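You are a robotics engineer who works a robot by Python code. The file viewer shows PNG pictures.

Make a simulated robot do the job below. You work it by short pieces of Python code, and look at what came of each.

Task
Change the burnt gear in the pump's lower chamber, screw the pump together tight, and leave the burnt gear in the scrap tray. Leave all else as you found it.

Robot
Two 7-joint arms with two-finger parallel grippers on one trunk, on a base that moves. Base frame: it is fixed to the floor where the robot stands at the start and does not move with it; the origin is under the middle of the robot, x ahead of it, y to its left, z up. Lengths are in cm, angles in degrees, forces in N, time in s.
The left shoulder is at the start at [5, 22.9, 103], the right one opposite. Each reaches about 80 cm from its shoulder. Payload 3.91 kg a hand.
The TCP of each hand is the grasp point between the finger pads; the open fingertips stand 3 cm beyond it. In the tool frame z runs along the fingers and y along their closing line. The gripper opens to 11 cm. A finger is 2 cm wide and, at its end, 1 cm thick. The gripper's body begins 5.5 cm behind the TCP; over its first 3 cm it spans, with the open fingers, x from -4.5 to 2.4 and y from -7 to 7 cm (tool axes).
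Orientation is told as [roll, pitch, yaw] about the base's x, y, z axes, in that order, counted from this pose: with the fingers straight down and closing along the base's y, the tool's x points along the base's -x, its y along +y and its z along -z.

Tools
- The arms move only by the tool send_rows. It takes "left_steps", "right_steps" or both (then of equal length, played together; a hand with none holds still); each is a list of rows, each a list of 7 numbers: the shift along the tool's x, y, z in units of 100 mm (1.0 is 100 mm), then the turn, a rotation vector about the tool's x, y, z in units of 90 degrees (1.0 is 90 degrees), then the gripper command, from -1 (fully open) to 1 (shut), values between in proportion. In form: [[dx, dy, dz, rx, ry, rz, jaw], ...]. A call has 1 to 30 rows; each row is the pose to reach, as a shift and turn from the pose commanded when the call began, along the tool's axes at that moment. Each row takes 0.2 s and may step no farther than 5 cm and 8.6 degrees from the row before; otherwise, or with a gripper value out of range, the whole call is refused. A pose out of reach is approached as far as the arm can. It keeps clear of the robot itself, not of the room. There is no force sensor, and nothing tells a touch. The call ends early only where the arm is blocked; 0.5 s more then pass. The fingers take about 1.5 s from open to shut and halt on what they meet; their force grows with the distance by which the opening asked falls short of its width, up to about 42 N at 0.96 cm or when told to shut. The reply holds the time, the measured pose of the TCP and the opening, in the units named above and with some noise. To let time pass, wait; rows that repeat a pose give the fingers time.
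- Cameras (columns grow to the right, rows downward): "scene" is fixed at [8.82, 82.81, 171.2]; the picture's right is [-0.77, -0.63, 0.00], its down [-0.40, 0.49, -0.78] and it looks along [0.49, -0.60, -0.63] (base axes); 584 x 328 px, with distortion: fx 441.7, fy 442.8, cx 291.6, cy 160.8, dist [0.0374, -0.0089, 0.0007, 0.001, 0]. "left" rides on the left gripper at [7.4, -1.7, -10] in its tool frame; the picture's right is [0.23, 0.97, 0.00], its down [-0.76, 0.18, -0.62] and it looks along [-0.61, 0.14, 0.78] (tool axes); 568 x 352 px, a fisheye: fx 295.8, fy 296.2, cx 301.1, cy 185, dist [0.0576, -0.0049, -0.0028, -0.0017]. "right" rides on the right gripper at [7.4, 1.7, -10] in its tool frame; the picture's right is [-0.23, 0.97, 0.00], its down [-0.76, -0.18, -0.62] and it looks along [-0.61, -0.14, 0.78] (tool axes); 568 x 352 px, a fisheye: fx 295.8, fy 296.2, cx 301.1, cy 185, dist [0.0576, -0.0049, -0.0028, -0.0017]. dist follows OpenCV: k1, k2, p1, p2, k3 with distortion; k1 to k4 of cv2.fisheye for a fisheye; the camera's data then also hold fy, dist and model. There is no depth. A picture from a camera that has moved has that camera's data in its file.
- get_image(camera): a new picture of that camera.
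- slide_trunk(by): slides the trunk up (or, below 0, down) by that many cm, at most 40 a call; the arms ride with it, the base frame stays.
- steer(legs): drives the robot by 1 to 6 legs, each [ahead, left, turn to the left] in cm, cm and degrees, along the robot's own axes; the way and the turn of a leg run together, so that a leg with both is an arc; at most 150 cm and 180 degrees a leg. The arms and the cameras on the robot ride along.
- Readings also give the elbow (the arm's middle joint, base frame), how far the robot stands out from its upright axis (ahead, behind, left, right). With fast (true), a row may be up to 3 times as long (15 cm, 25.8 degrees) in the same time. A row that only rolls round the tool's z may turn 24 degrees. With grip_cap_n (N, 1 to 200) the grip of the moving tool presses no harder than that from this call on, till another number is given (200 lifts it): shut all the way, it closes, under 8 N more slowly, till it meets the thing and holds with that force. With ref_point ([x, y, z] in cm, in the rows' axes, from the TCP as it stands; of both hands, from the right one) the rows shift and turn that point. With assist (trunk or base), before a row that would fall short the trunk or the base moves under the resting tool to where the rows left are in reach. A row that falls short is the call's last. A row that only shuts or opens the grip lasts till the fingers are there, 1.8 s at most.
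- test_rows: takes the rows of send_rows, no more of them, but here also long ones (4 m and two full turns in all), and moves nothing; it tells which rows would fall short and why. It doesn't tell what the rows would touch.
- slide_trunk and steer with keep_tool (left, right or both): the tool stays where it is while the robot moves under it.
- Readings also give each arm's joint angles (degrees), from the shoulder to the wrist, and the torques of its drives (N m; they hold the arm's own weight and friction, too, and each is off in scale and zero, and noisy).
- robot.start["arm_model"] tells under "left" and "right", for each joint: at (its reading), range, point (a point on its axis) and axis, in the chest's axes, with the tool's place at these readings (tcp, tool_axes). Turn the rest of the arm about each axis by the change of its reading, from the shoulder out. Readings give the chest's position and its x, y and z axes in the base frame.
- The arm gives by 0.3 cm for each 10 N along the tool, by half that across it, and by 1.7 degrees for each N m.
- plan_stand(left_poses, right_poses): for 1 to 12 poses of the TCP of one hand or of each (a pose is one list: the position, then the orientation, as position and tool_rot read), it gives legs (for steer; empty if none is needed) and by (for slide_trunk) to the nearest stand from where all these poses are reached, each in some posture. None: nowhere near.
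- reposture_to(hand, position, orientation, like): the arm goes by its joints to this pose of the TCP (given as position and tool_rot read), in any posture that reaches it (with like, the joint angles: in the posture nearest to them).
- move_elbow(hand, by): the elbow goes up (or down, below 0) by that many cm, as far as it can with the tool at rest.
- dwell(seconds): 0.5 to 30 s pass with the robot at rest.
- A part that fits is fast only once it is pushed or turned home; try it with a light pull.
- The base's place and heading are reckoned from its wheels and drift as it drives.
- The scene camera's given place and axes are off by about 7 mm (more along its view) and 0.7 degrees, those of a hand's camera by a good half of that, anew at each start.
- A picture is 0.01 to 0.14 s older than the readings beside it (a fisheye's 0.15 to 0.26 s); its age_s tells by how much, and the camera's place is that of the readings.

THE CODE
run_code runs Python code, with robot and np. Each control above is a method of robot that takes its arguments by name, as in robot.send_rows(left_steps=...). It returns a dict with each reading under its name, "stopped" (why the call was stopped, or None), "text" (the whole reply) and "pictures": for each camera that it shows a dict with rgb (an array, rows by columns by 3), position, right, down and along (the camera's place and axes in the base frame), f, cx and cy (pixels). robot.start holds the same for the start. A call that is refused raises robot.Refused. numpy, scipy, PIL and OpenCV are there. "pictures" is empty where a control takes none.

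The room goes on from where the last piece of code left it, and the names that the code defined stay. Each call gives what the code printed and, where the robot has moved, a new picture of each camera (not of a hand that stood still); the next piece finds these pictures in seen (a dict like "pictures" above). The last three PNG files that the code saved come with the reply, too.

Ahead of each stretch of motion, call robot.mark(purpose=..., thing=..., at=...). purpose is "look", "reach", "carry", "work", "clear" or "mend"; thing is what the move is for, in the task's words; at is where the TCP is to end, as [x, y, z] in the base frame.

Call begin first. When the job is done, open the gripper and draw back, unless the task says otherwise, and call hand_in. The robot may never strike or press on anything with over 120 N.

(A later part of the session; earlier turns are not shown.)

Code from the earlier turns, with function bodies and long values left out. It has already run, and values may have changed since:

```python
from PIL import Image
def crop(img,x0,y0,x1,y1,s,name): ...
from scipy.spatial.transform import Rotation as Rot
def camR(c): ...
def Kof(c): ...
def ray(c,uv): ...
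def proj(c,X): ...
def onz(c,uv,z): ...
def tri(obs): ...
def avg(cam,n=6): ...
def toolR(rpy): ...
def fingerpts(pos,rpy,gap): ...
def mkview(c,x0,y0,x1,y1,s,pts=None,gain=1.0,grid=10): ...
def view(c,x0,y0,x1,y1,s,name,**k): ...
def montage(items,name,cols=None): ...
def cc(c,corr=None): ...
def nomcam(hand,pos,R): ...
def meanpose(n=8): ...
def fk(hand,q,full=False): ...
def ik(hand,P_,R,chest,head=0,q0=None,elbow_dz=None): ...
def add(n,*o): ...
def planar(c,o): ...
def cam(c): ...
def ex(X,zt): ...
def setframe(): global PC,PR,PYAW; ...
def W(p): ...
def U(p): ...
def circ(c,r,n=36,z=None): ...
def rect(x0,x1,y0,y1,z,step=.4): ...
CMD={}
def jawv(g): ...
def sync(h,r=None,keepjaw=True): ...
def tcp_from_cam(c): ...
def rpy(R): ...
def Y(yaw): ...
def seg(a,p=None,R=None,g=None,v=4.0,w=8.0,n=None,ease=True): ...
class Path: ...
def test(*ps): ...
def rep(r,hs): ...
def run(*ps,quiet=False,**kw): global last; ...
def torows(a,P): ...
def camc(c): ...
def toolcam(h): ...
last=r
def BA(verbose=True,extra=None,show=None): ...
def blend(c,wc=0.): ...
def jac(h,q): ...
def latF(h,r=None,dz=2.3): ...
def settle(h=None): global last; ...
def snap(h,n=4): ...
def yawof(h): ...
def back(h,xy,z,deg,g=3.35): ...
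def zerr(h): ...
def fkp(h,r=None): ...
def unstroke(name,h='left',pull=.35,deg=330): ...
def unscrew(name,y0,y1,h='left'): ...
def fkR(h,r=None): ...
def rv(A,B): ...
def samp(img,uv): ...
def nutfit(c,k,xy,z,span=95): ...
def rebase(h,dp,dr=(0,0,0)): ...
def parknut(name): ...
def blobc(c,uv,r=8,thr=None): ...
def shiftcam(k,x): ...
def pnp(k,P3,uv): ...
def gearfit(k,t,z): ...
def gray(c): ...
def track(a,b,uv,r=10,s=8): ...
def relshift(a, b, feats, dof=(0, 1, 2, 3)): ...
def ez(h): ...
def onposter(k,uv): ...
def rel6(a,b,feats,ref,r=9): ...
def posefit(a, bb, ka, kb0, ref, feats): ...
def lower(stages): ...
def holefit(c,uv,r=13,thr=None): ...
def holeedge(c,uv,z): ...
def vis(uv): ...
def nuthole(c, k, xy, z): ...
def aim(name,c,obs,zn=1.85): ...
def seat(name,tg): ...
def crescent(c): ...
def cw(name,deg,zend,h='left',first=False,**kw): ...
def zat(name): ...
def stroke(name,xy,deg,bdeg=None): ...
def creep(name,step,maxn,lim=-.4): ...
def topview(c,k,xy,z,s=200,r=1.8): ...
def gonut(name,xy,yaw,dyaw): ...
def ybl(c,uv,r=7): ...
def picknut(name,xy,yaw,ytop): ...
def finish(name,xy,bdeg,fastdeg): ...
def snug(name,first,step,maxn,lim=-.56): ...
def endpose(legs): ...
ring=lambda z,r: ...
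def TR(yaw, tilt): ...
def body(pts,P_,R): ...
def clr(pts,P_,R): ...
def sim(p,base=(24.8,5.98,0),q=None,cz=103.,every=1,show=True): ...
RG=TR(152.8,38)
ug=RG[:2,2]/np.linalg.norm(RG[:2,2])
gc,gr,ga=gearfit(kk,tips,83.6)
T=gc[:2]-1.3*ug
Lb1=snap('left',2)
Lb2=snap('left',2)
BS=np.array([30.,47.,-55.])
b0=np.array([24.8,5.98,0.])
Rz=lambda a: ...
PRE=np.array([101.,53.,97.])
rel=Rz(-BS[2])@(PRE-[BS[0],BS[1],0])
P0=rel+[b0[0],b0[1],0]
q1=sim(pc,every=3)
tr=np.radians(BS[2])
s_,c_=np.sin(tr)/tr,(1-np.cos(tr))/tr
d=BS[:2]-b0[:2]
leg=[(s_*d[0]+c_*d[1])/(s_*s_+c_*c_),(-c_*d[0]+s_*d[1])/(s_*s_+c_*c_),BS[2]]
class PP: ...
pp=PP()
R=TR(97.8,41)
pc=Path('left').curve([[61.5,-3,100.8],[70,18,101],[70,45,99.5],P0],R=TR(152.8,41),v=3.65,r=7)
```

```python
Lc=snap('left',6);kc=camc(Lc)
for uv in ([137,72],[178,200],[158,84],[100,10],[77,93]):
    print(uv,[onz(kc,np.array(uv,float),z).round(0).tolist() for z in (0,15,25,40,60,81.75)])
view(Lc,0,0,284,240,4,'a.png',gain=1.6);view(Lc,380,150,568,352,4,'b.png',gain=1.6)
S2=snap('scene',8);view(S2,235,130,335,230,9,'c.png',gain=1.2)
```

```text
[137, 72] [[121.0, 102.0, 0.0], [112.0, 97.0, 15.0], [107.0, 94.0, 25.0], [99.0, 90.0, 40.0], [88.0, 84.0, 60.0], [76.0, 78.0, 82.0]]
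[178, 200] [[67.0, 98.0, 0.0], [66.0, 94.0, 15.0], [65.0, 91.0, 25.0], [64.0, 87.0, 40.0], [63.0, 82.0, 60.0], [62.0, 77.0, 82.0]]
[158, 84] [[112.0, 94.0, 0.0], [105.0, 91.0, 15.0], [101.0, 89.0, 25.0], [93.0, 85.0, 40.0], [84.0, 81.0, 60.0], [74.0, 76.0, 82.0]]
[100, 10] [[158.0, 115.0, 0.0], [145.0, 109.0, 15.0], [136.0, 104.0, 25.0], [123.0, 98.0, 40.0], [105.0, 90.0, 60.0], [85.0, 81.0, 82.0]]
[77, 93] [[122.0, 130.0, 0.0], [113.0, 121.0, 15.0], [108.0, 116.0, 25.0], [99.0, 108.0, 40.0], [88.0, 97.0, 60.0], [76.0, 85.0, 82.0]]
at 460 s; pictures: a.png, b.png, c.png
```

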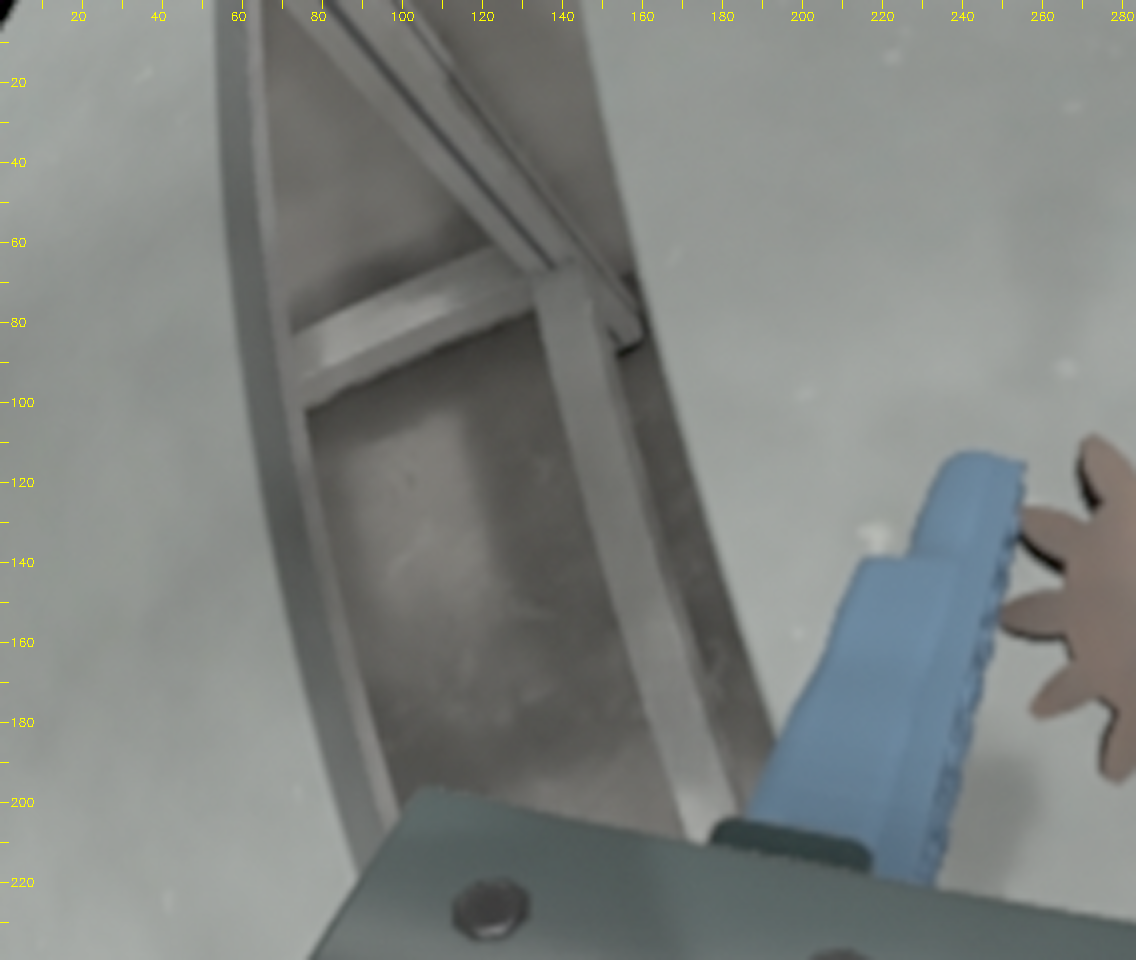

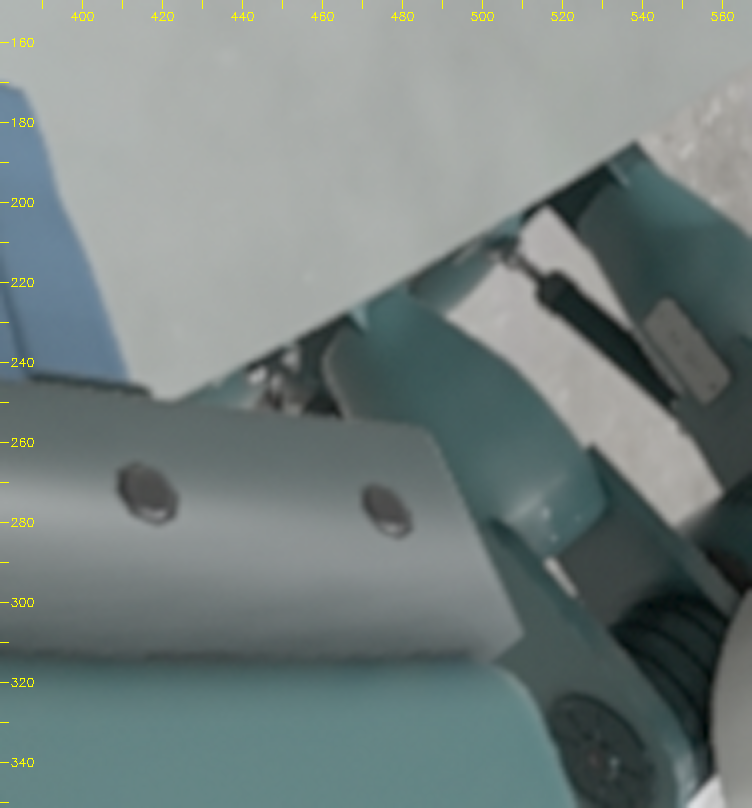

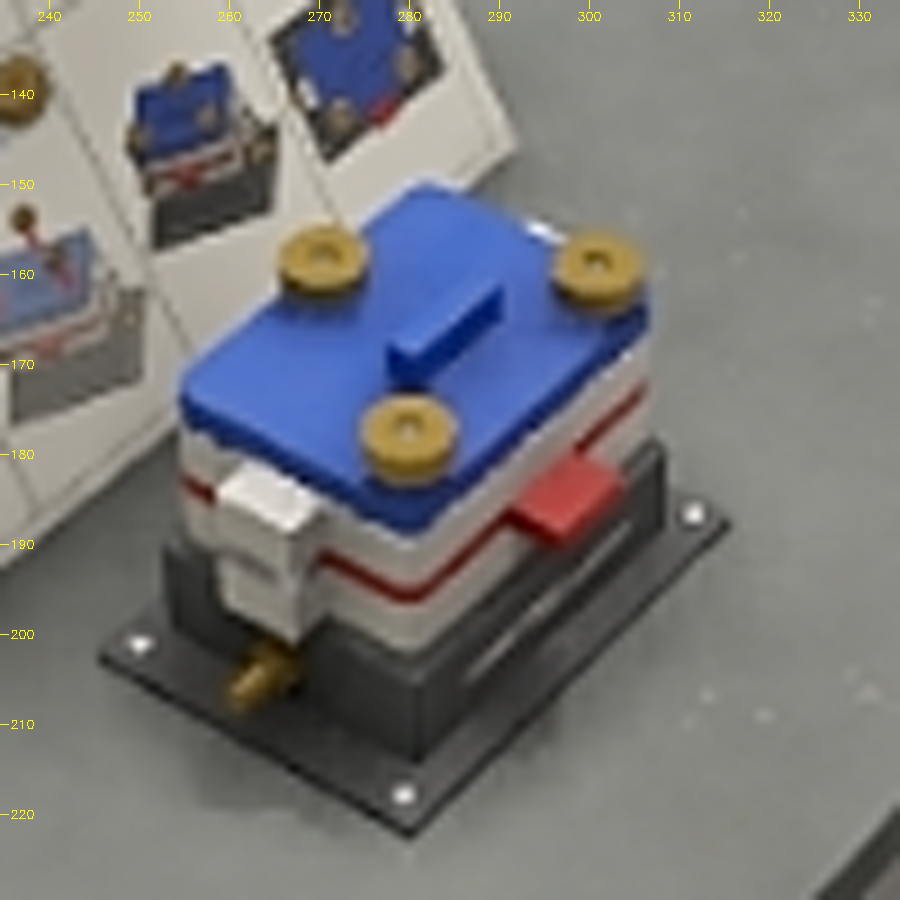

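```python
robot.mark(purpose='carry',thing='burnt gear to the scrap tray',at=list(PRE))
Sbefore=S2
r=robot.steer(legs=[[-14.7,40.3,-55]]);last=r;print(r['text'])
```

```text
time: 464.4
left_position: [101.18, 52.84, 97.18]
left_tool_rot: [0.0, 41.3, 98.0]
left_finger_gap: 4.66
left_joint angles: [118.9, 103.4, -94.3, 79.7, -69.5, 85.1, -47.8]
left_joint torques: [3.64, -5.91, 5.69, 1.08, 0.5, -0.55, 0.0]
left_elbow: [74.22, 77.29, 100.61]
right_position: [20.36, 1.44, 103.31]
right_tool_rot: [-0.3, 0.0, -99.7]
right_finger_gap: 6.05
right_joint angles: [132.9, 76.5, -98.0, 119.0, -63.4, 114.4, -87.6]
right_joint torques: [6.08, -5.86, 4.54, -2.27, 0.02, 0.04, 0.02]
right_elbow: [-5.92, 6.58, 109.12]
trunk travel left (down, up): [-25.2, 25.1]
robot x, y, heading: [30.21, 46.66, -54.8]
stands out: [39.9, 29.5, 72.8, 59.0]
chest position: [30.01, 46.8, 103.15]
chest axes: [[0.5759, -0.8175, -0.0001], [0.8175, 0.5759, 0.0001], [0.0, -0.0002, 1.0]]
at 464 s; pictures: scene, right, left
```

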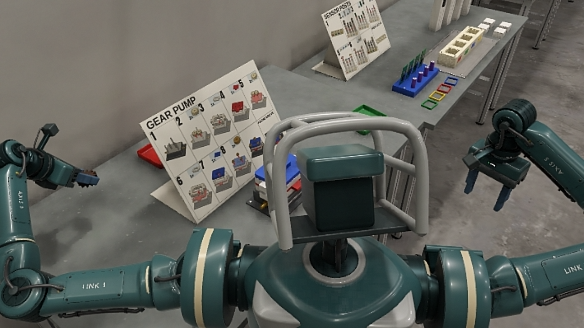

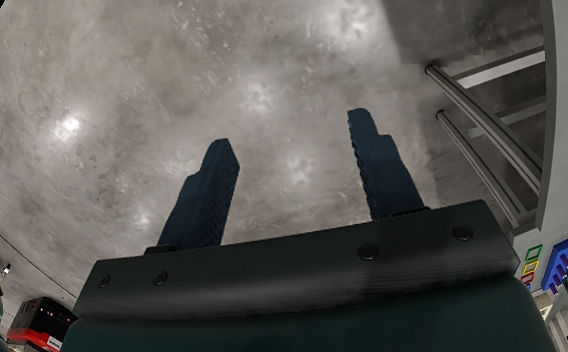

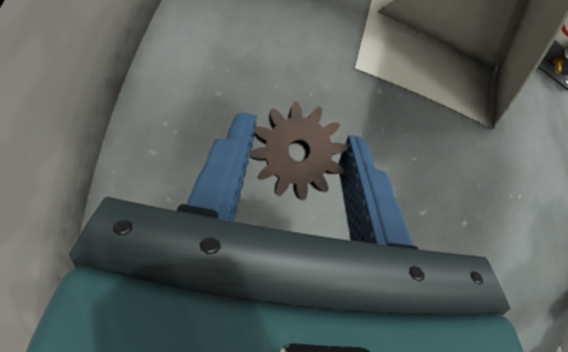

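```python
for h in ('left','right'): sync(h)
CMD['left']['p']-= [0,0,.2];CMD['left']['R']=TR(98.0,41)
print(CMD['left'])
Ld=snap('left',6);kd=camc(Ld)
print(onz(kd,np.array([[356,68.5],[493.5,127.5],[378,12],[493,68]]),81.9).round(1))
print('back edge',onz(kd,np.array([[160,3],[130,55],[105,120],[88,195]]),81.75).round(1))
view(Ld,330,0,568,160,4,'a.png',gain=1.5)
S3=snap('scene',6);k3=cam(S3)
pts=np.array([CMD['left']['p'],CMD['left']['p']+CMD['left']['R']@[7.4,-1.7,-10],last['left_elbow'],CMD['left']['p']+CMD['left']['R']@[0,0,-19]])
view(S3,0,100,220,260,5,'b.png',gain=1.3,pts=proj(k3,pts))
```

```text
{'p': array([101.18,  52.84,  96.98]), 'R': array([[ 0.10503527, -0.99026807,  0.09130577],
       [-0.7473648 , -0.1391731 , -0.64967431],
       [ 0.65605903,  0.        , -0.75470958]]), 'g': np.float64(0.0)}
[[97.1 38.4 81.9]
 [77.9 37.5 81.9]
 [96.4 30.1 81.9]
 [79.2 29.2 81.9]]
back edge [[119.7  37.9  81.8]
 [120.   44.7  81.8]
 [119.7  51.9  81.8]
 [118.8  59.5  81.8]]
at 464 s; pictures: a.png, b.png
```

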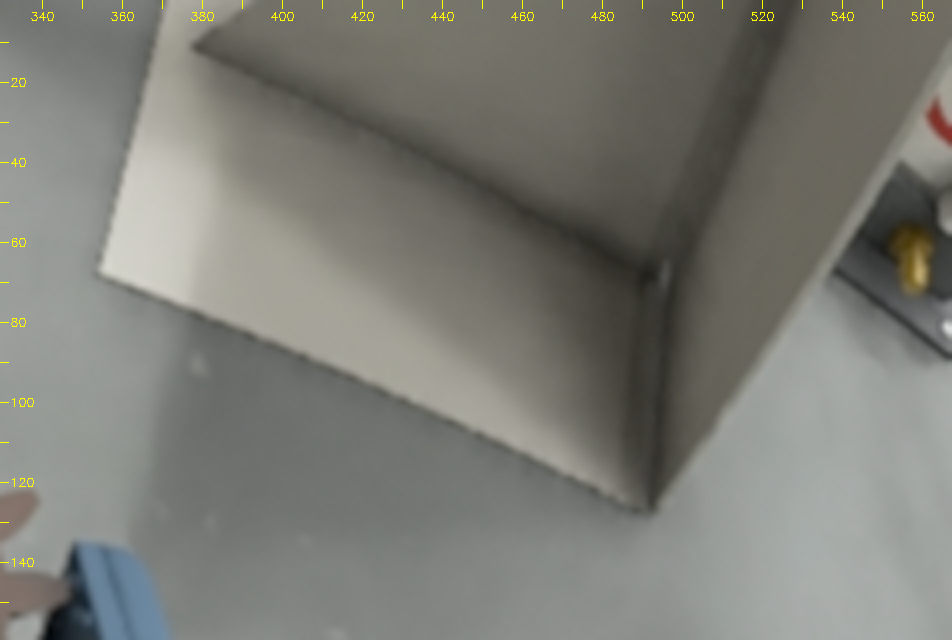

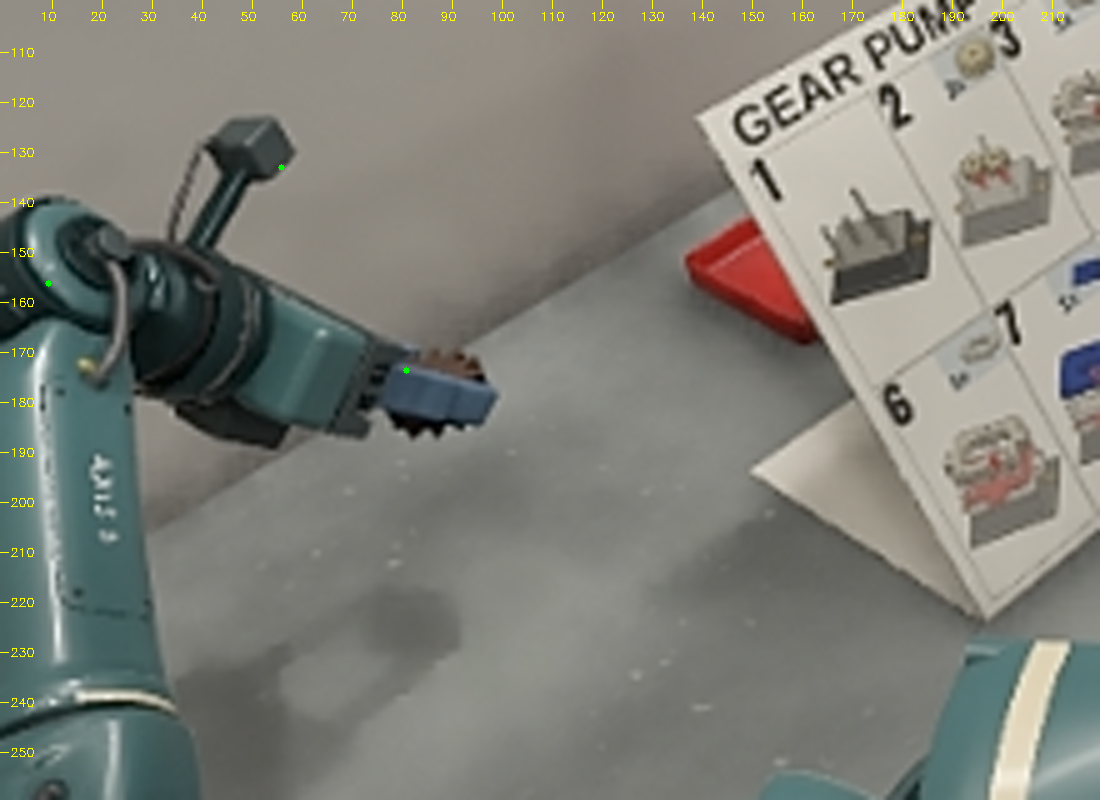

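```python
BS=np.array([30.01,46.8,-54.8]);RT=TR(98,41)
robot.mark(purpose='carry',thing='burnt gear to the scrap tray',at=[107.5,28,85.4])
p=Path('left').curve([[106,45,95],[107.3,35,91.5]],v=2.4,r=6)
sim(p,base=BS,every=3);run(p);settle()
Le=snap('left',6);ke=camc(Le)
q=last['left_joint angles'];_,_,pts=fk('left',q,True);pts=pts@Rz(BS[2]).T+[BS[0],BS[1],103.1];print('clr',clr(pts,CMD['left']['p'],RT))
view(Le,150,0,450,220,3,'a.png',gain=1.4)
```

```text
0 [101.8  51.8  96.7] q [118. 101. -96.  78. -69.  83. -48.] e 0.0 elb [ 75.  77. 101.] clr [13.9 30.1 11.6]
3 [104.5  47.2  95.5] q [ 116.   93. -100.   72.  -66.   77.  -49.] e 0.0 elb [ 77.  74. 103.] clr [11.5 30.1 13.5]
6 [106.5  41.3  93.7] q [ 111.   84. -104.   66.  -61.   69.  -50.] e 0.0 elb [ 79.  70. 104.] clr [ 9.1 30.1 13.1]
9 [107.1  36.2  91.9] q [ 106.   77. -106.   62.  -57.   63.  -50.] e 0.0 elb [ 81.  66. 105.] clr [ 9.1 29.6 11.3]
10 [107.3  35.   91.5] q [ 105.   75. -106.   61.  -56.   62.  -50.] e 0.0 elb [ 81.  65. 105.] clr [ 9.4 29.1 10.9]
left t 467.1 [107.19, 34.89, 91.85] [0.0, 41.3, 98.0] err [-0.11 -0.11  0.35] [-0.3 -0.   0. ] gap 4.66 
   q [105.6, 75.4, -106.0, 61.0, -56.0, 61.6, -49.6] tq [9.28, -3.65, 5.81, -0.9, 0.61, -0.39, -0.07] elb [81.35, 64.74, 105.36] chest z 103.23
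clr [ 9.4 29.1 10.9]
at 468 s; pictures: scene, left, a.png
```

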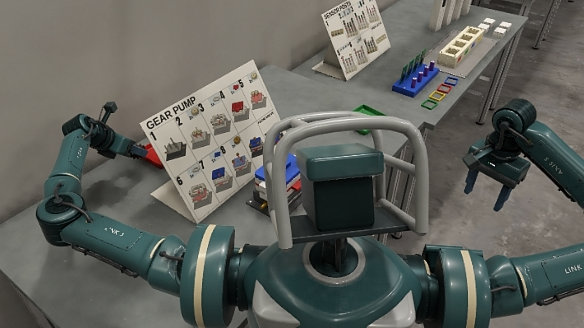

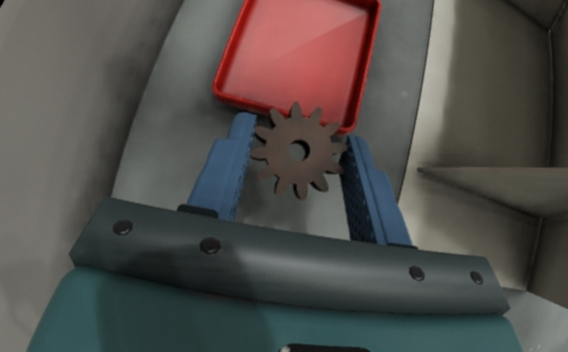

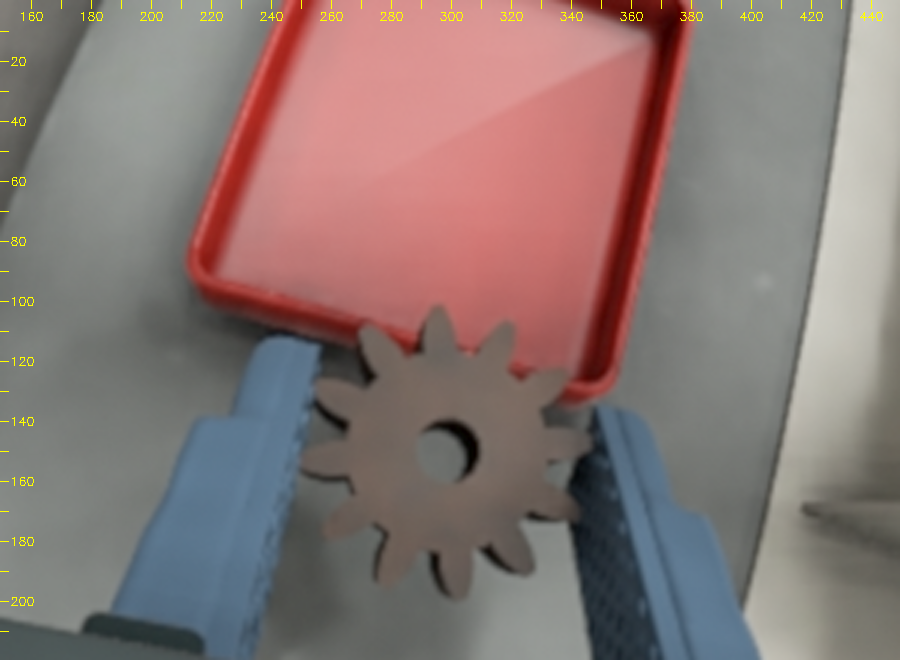

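```python
print('rim',onz(ke,np.array([[213,85],[222,96],[345,131],[356,120],[379,8],[243,3]]),83.6).round(2))
print('floor',onz(ke,np.array([[221,92],[342,120],[367,11],[251,2]]),82.05).round(2))
print('flap',onz(ke,np.array([[433,0],[420,100],[398,200],[417,169]]),81.9).round(2))
print('gear in tool',(RG.T@(np.array([gc[0],gc[1],81.75])-[*T,85.0])).round(2))
gb=RG.T@(np.array([gc[0],gc[1],81.75])-[*T,85.0])
RT=TR(96,39)
for G in ([108.3,25.8],):
    Pt=np.array([*G,82.2])-RT@gb;print(Pt)
    p=Path('left').curve([[Pt[0],Pt[1]+1,89.5],Pt+[0,0,1.2]],R=RT,v=2,r=3).to(Pt,v=.5);sim(p,base=BS,every=3);test(p)
```

```text
rim [[114.3   29.82  83.6 ]
 [113.37  30.41  83.6 ]
 [104.08  29.87  83.6 ]
 [103.51  28.74  83.6 ]
 [104.18  18.    83.6 ]
 [114.82  22.41  83.6 ]]
floor [[113.91  29.67  82.05]
 [104.22  28.6   82.05]
 [104.84  17.56  82.05]
 [114.67  21.02  82.05]]
flap [[98.48 12.04 81.9 ]
 [97.89 24.01 81.9 ]
 [97.64 33.19 81.9 ]
 [96.64 30.12 81.9 ]]
gear in tool [-0.98 -0.    3.36]
[108.15820481  27.14909115  85.42681688]
0 [107.4  34.   91.2] q [ 105.   73. -106.   59.  -55.   62.  -50.] e 0.0 elb [ 82.  64. 105.] clr [ 8.8 28.7 10.7]
3 [108.   29.5  89.8] q [ 100.   65. -106.   51.  -52.   60.  -52.] e 0.0 elb [ 82.  59. 105.] clr [ 5.8 27.4  9.3]
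6 [108.2  27.1  86.6] q [  95.   60. -105.   45.  -49.   58.  -55.] e 0.0 elb [ 83.  57. 104.] clr [ 4.8 26.9  6.3]
9 [108.2  27.1  85.4] q [  94.   59. -105.   45.  -49.   57.  -56.] e 0.0 elb [ 83.  57. 104.] clr [ 5.1 26.9  5.1]
every row is in reach
at 468 s; pictures: scene
```

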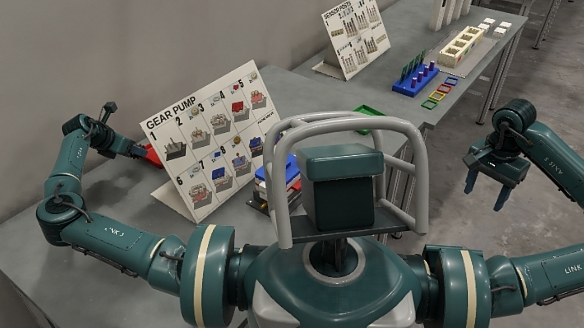

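```python
RT=TR(96,39);Pt=np.array([109.15,25.8,82.08])-RT@gb
p=Path('left').curve([[Pt[0],Pt[1]+1,89.0],Pt+[0,0,1.2]],R=RT,v=2,r=3).to(Pt,v=.5);sim(p,base=BS,every=3)
robot.mark(purpose='carry',thing='burnt gear into the scrap tray',at=list(Pt))
run(p);Lf=snap('left',4)
view(Lf,130,0,470,240,3,'a.png',gain=1.4)
```

```text
0 [107.5  34.   91.1] q [ 105.   73. -106.   59.  -55.   62.  -50.] e 0.0 elb [ 82.  64. 105.] clr [ 8.8 28.8 10.6]
3 [108.6  29.7  89.5] q [  99.   64. -105.   48.  -51.   61.  -54.] e 0.0 elb [ 82.  59. 105.] clr [ 6.1 28.   9.1]
6 [109.   27.1  86.5] q [  94.   57. -104.   40.  -48.   60.  -57.] e 0.0 elb [ 83.  55. 104.] clr [ 4.7 27.5  6.2]
9 [109.   27.1  85.3] q [  92.   57. -104.   40.  -47.   59.  -58.] e 0.0 elb [ 83.  55. 103.] clr [ 4.9 27.2  5. ]
left t 469.8 [109.03, 27.12, 85.55] [0.3, 39.5, 96.2] err [ 0.02 -0.03  0.24] [-0.5  0.2  0. ] gap 4.66 
   q [91.8, 57.7, -102.7, 40.4, -47.8, 59.0, -58.2] tq [13.1, 0.01, 4.26, -0.66, 0.5, -0.46, -0.04] elb [82.43, 55.44, 103.41] chest z 103.23
at 470 s; pictures: scene, left, a.png
```

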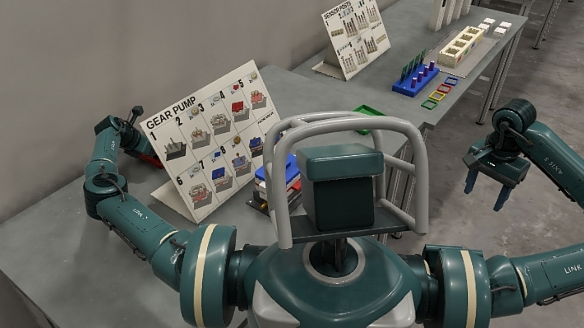

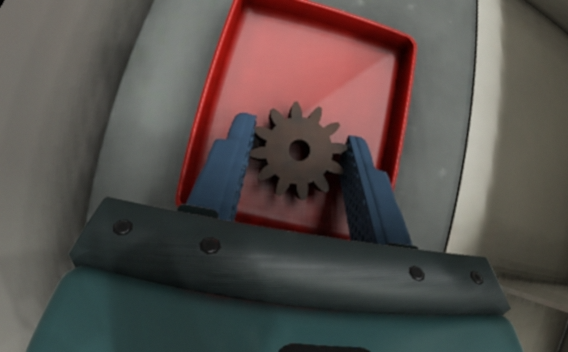

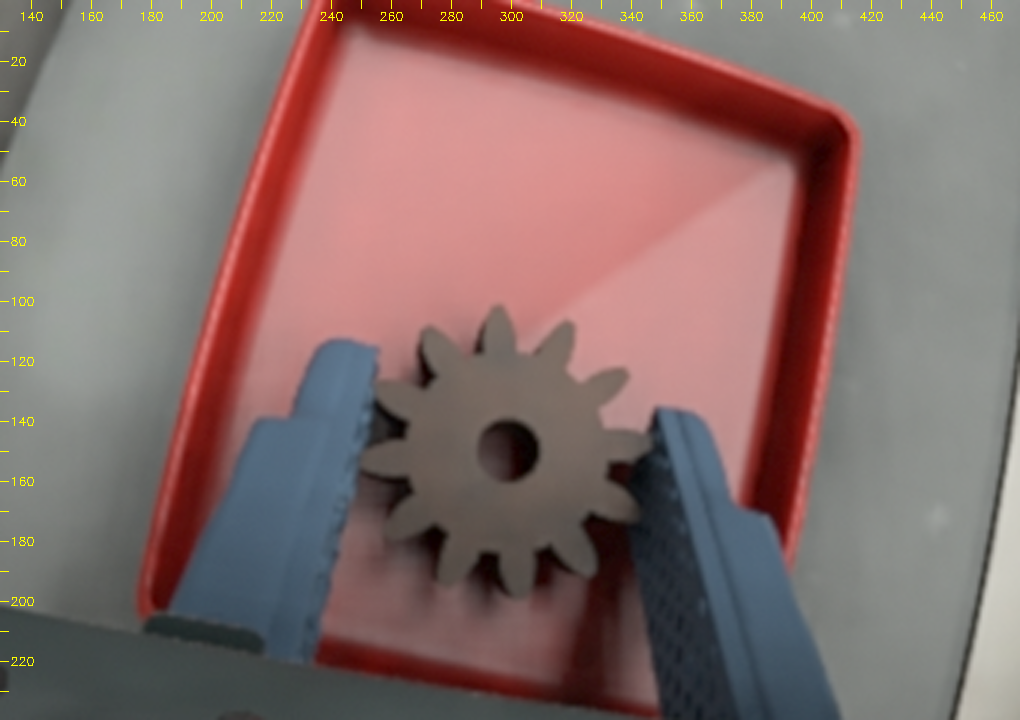

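```python
robot.mark(purpose='clear',thing='burnt gear in the scrap tray',at=[107.5,33,91.5])
run(Path('left').grip(5.6),quiet=True);Lg3=snap('left',2);print(last['left_finger_gap'])
p=Path('left').curve([[Pt[0],Pt[1]+1.2,88.8],[107.8,32.5,91.5]],R=TR(98,41),v=1.6,r=3);run(p)
Lh=snap('left',4)
view(Lg3,130,0,470,240,3,'a.png',gain=1.4);view(Lh,130,0,470,240,3,'b.png',gain=1.4)
```

```text
5.54
left t 472.4 [107.72, 32.42, 91.77] [0.2, 41.4, 98.0] err [-0.08 -0.08  0.27] [-0.4  0.1 -0.1] gap 5.54 
   q [102.2, 71.0, -102.9, 56.7, -55.7, 61.6, -49.5] tq [10.08, -2.86, 5.13, -0.72, 0.55, -0.53, -0.04] elb [81.92, 62.66, 105.54] chest z 103.23
at 472 s; pictures: scene, left, a.png, b.png
```

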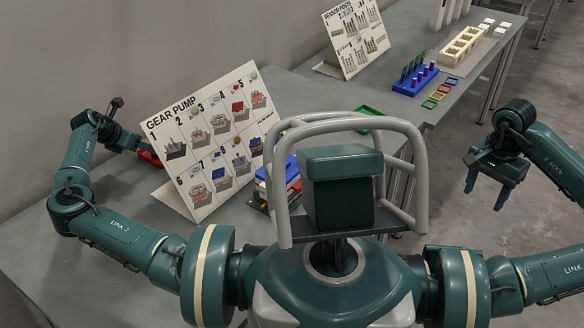

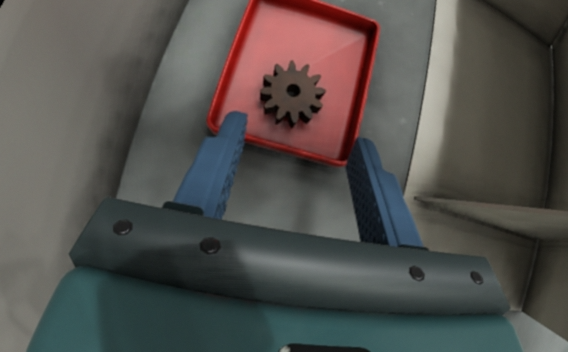

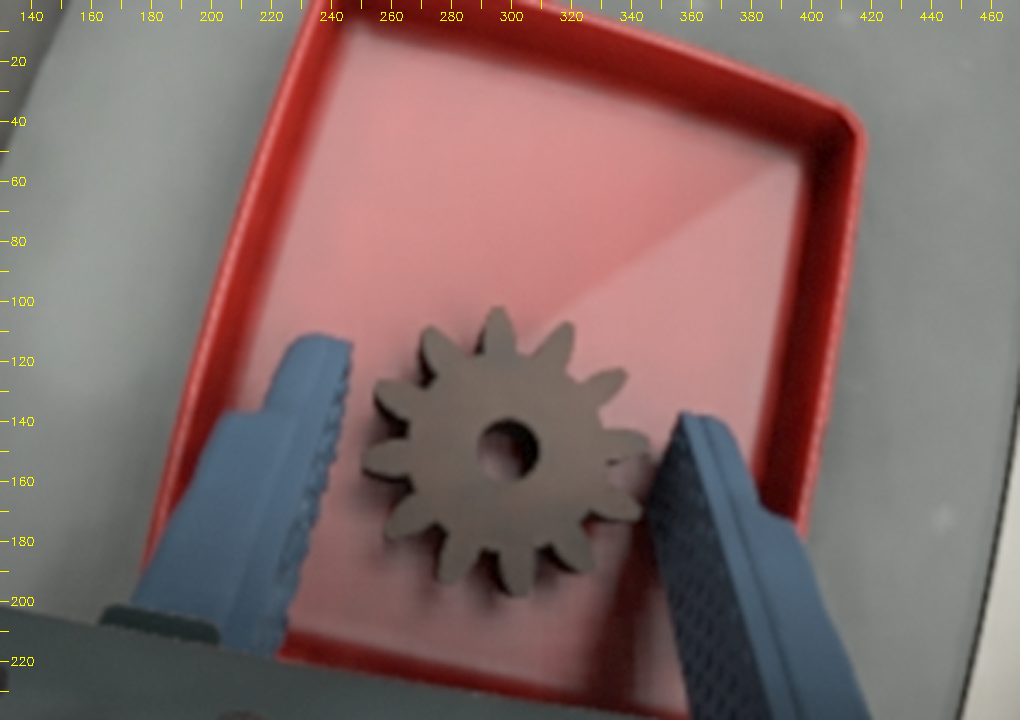

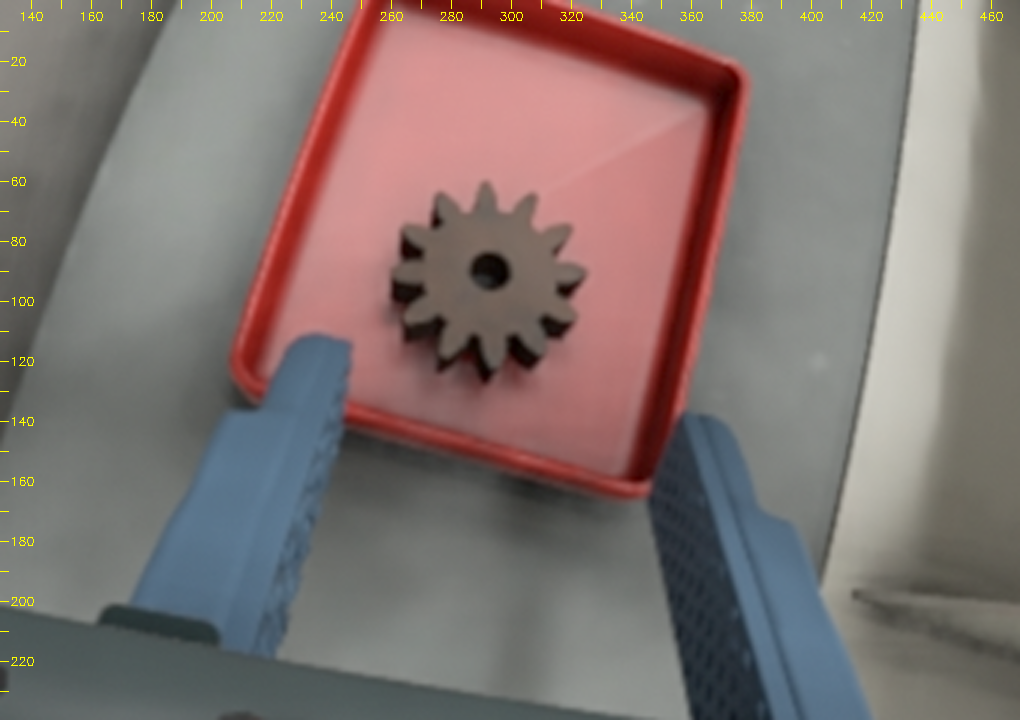

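```python
robot.mark(purpose='clear',thing='burnt gear in the scrap tray',at=[99,55,99])
p=Path('left').curve([[106,45,95.5],[99,55,99]],g=11,v=3,r=6,t0=.3);sim(p,base=BS,every=3);run(p)
S4=snap('scene',8)
view(Sbefore,110,40,400,240,3,'a.png',gain=1.2);view(S4,110,40,400,240,3,'b.png',gain=1.2)
s0=robot.start['pictures']['scene']['rgb'];Image.fromarray(s0[40:240,110:400]).resize((870,600),Image.BICUBIC).save('c.png')
```

```text
0 [107.6  34.   92. ] q [ 104.   73. -103.   59.  -57.   63.  -49.] e 0.0 elb [ 82.  64. 105.] clr [ 8.8 28.9 11.4]
3 [106.6  40.6  94.1] q [ 109.   83. -101.   65.  -61.   69.  -49.] e 0.0 elb [ 80.  69. 104.] clr [ 8.7 30.1 13.5]
6 [103.7  48.2  96.6] q [114.  95. -95.  74. -67.  79. -48.] e 0.0 elb [ 77.  74. 103.] clr [11.8 30.1 13.3]
9 [99.9 53.7 98.6] q [116. 105. -89.  82. -70.  88. -46.] e 0.0 elb [ 73.  78. 100.] clr [14.8 30.1 11.2]
10 [99. 55. 99.] q [116. 107. -87.  83. -70.  90. -46.] e 0.0 elb [ 73.  78. 100.] clr [15.5 30.1 10.7]
left t 475.0 [99.1, 55.04, 99.26] [0.1, 41.3, 98.2] err [0.1  0.04 0.26] [-0.3  0.   0.1] gap 11.0 
   q [122.8, 107.0, -91.0, 83.6, -71.9, 91.3, -45.0] tq [2.04, -7.68, 5.03, 0.72, 0.59, -0.43, -0.07] elb [72.96, 78.45, 99.52] chest z 103.31
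at 475 s; pictures: scene, left, a.png, b.png, c.png
```

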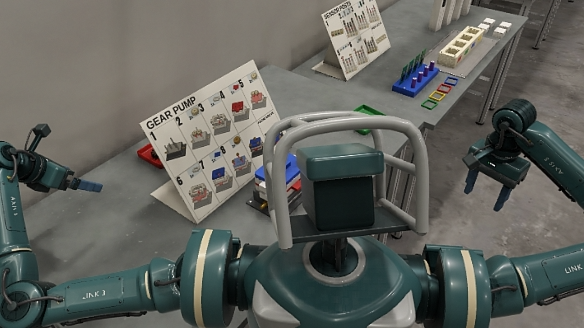

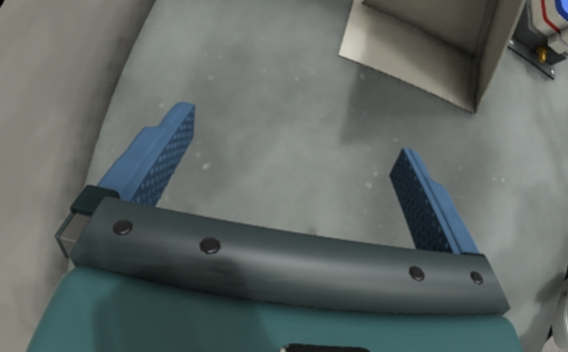

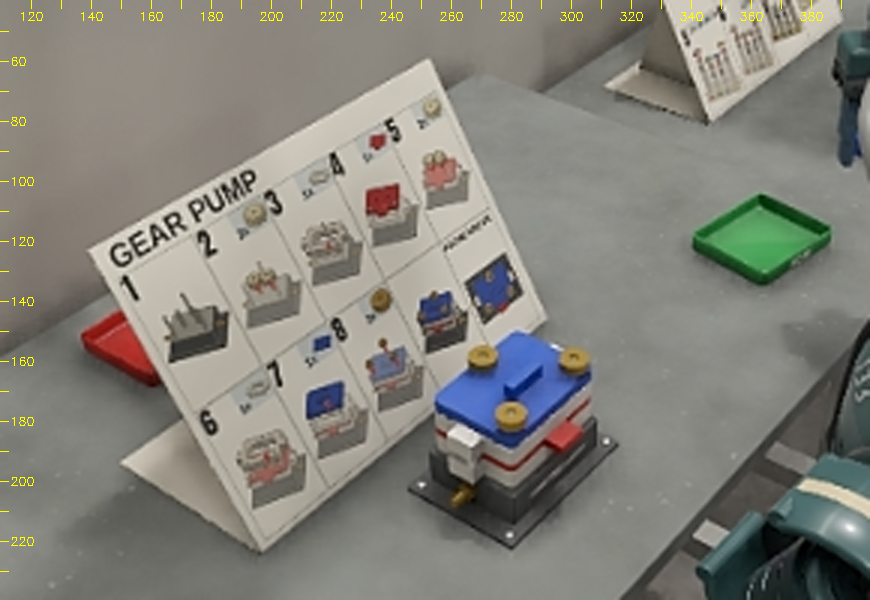

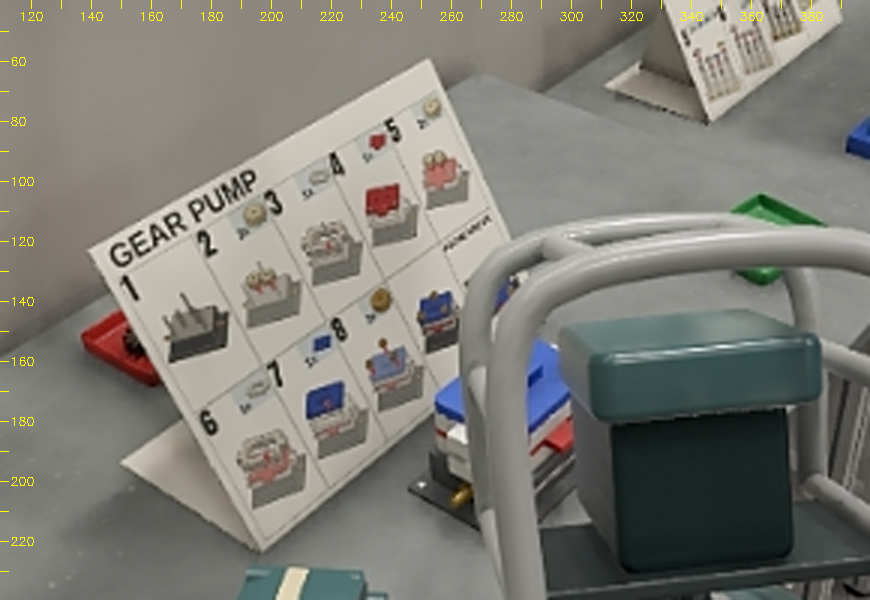

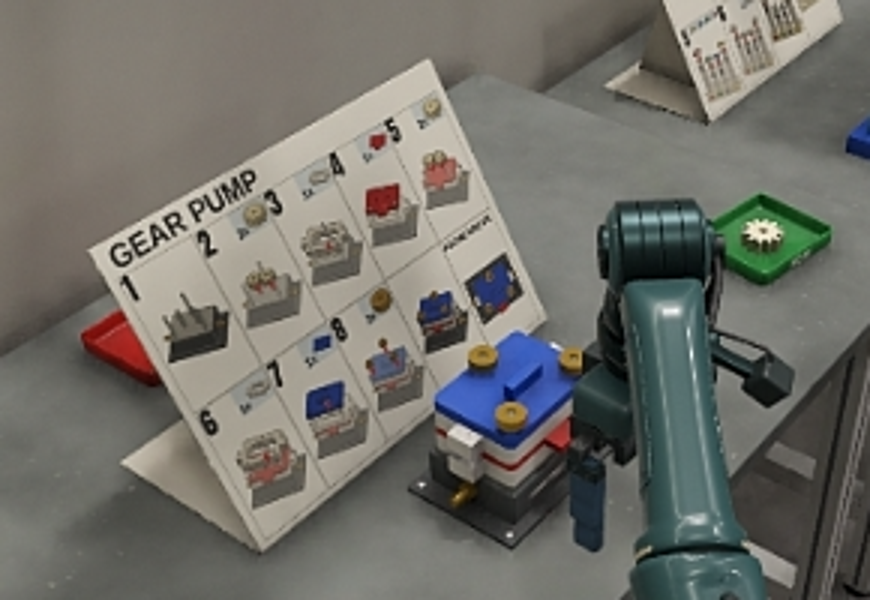

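Request:
hand_in()

```text
Handed in.
```

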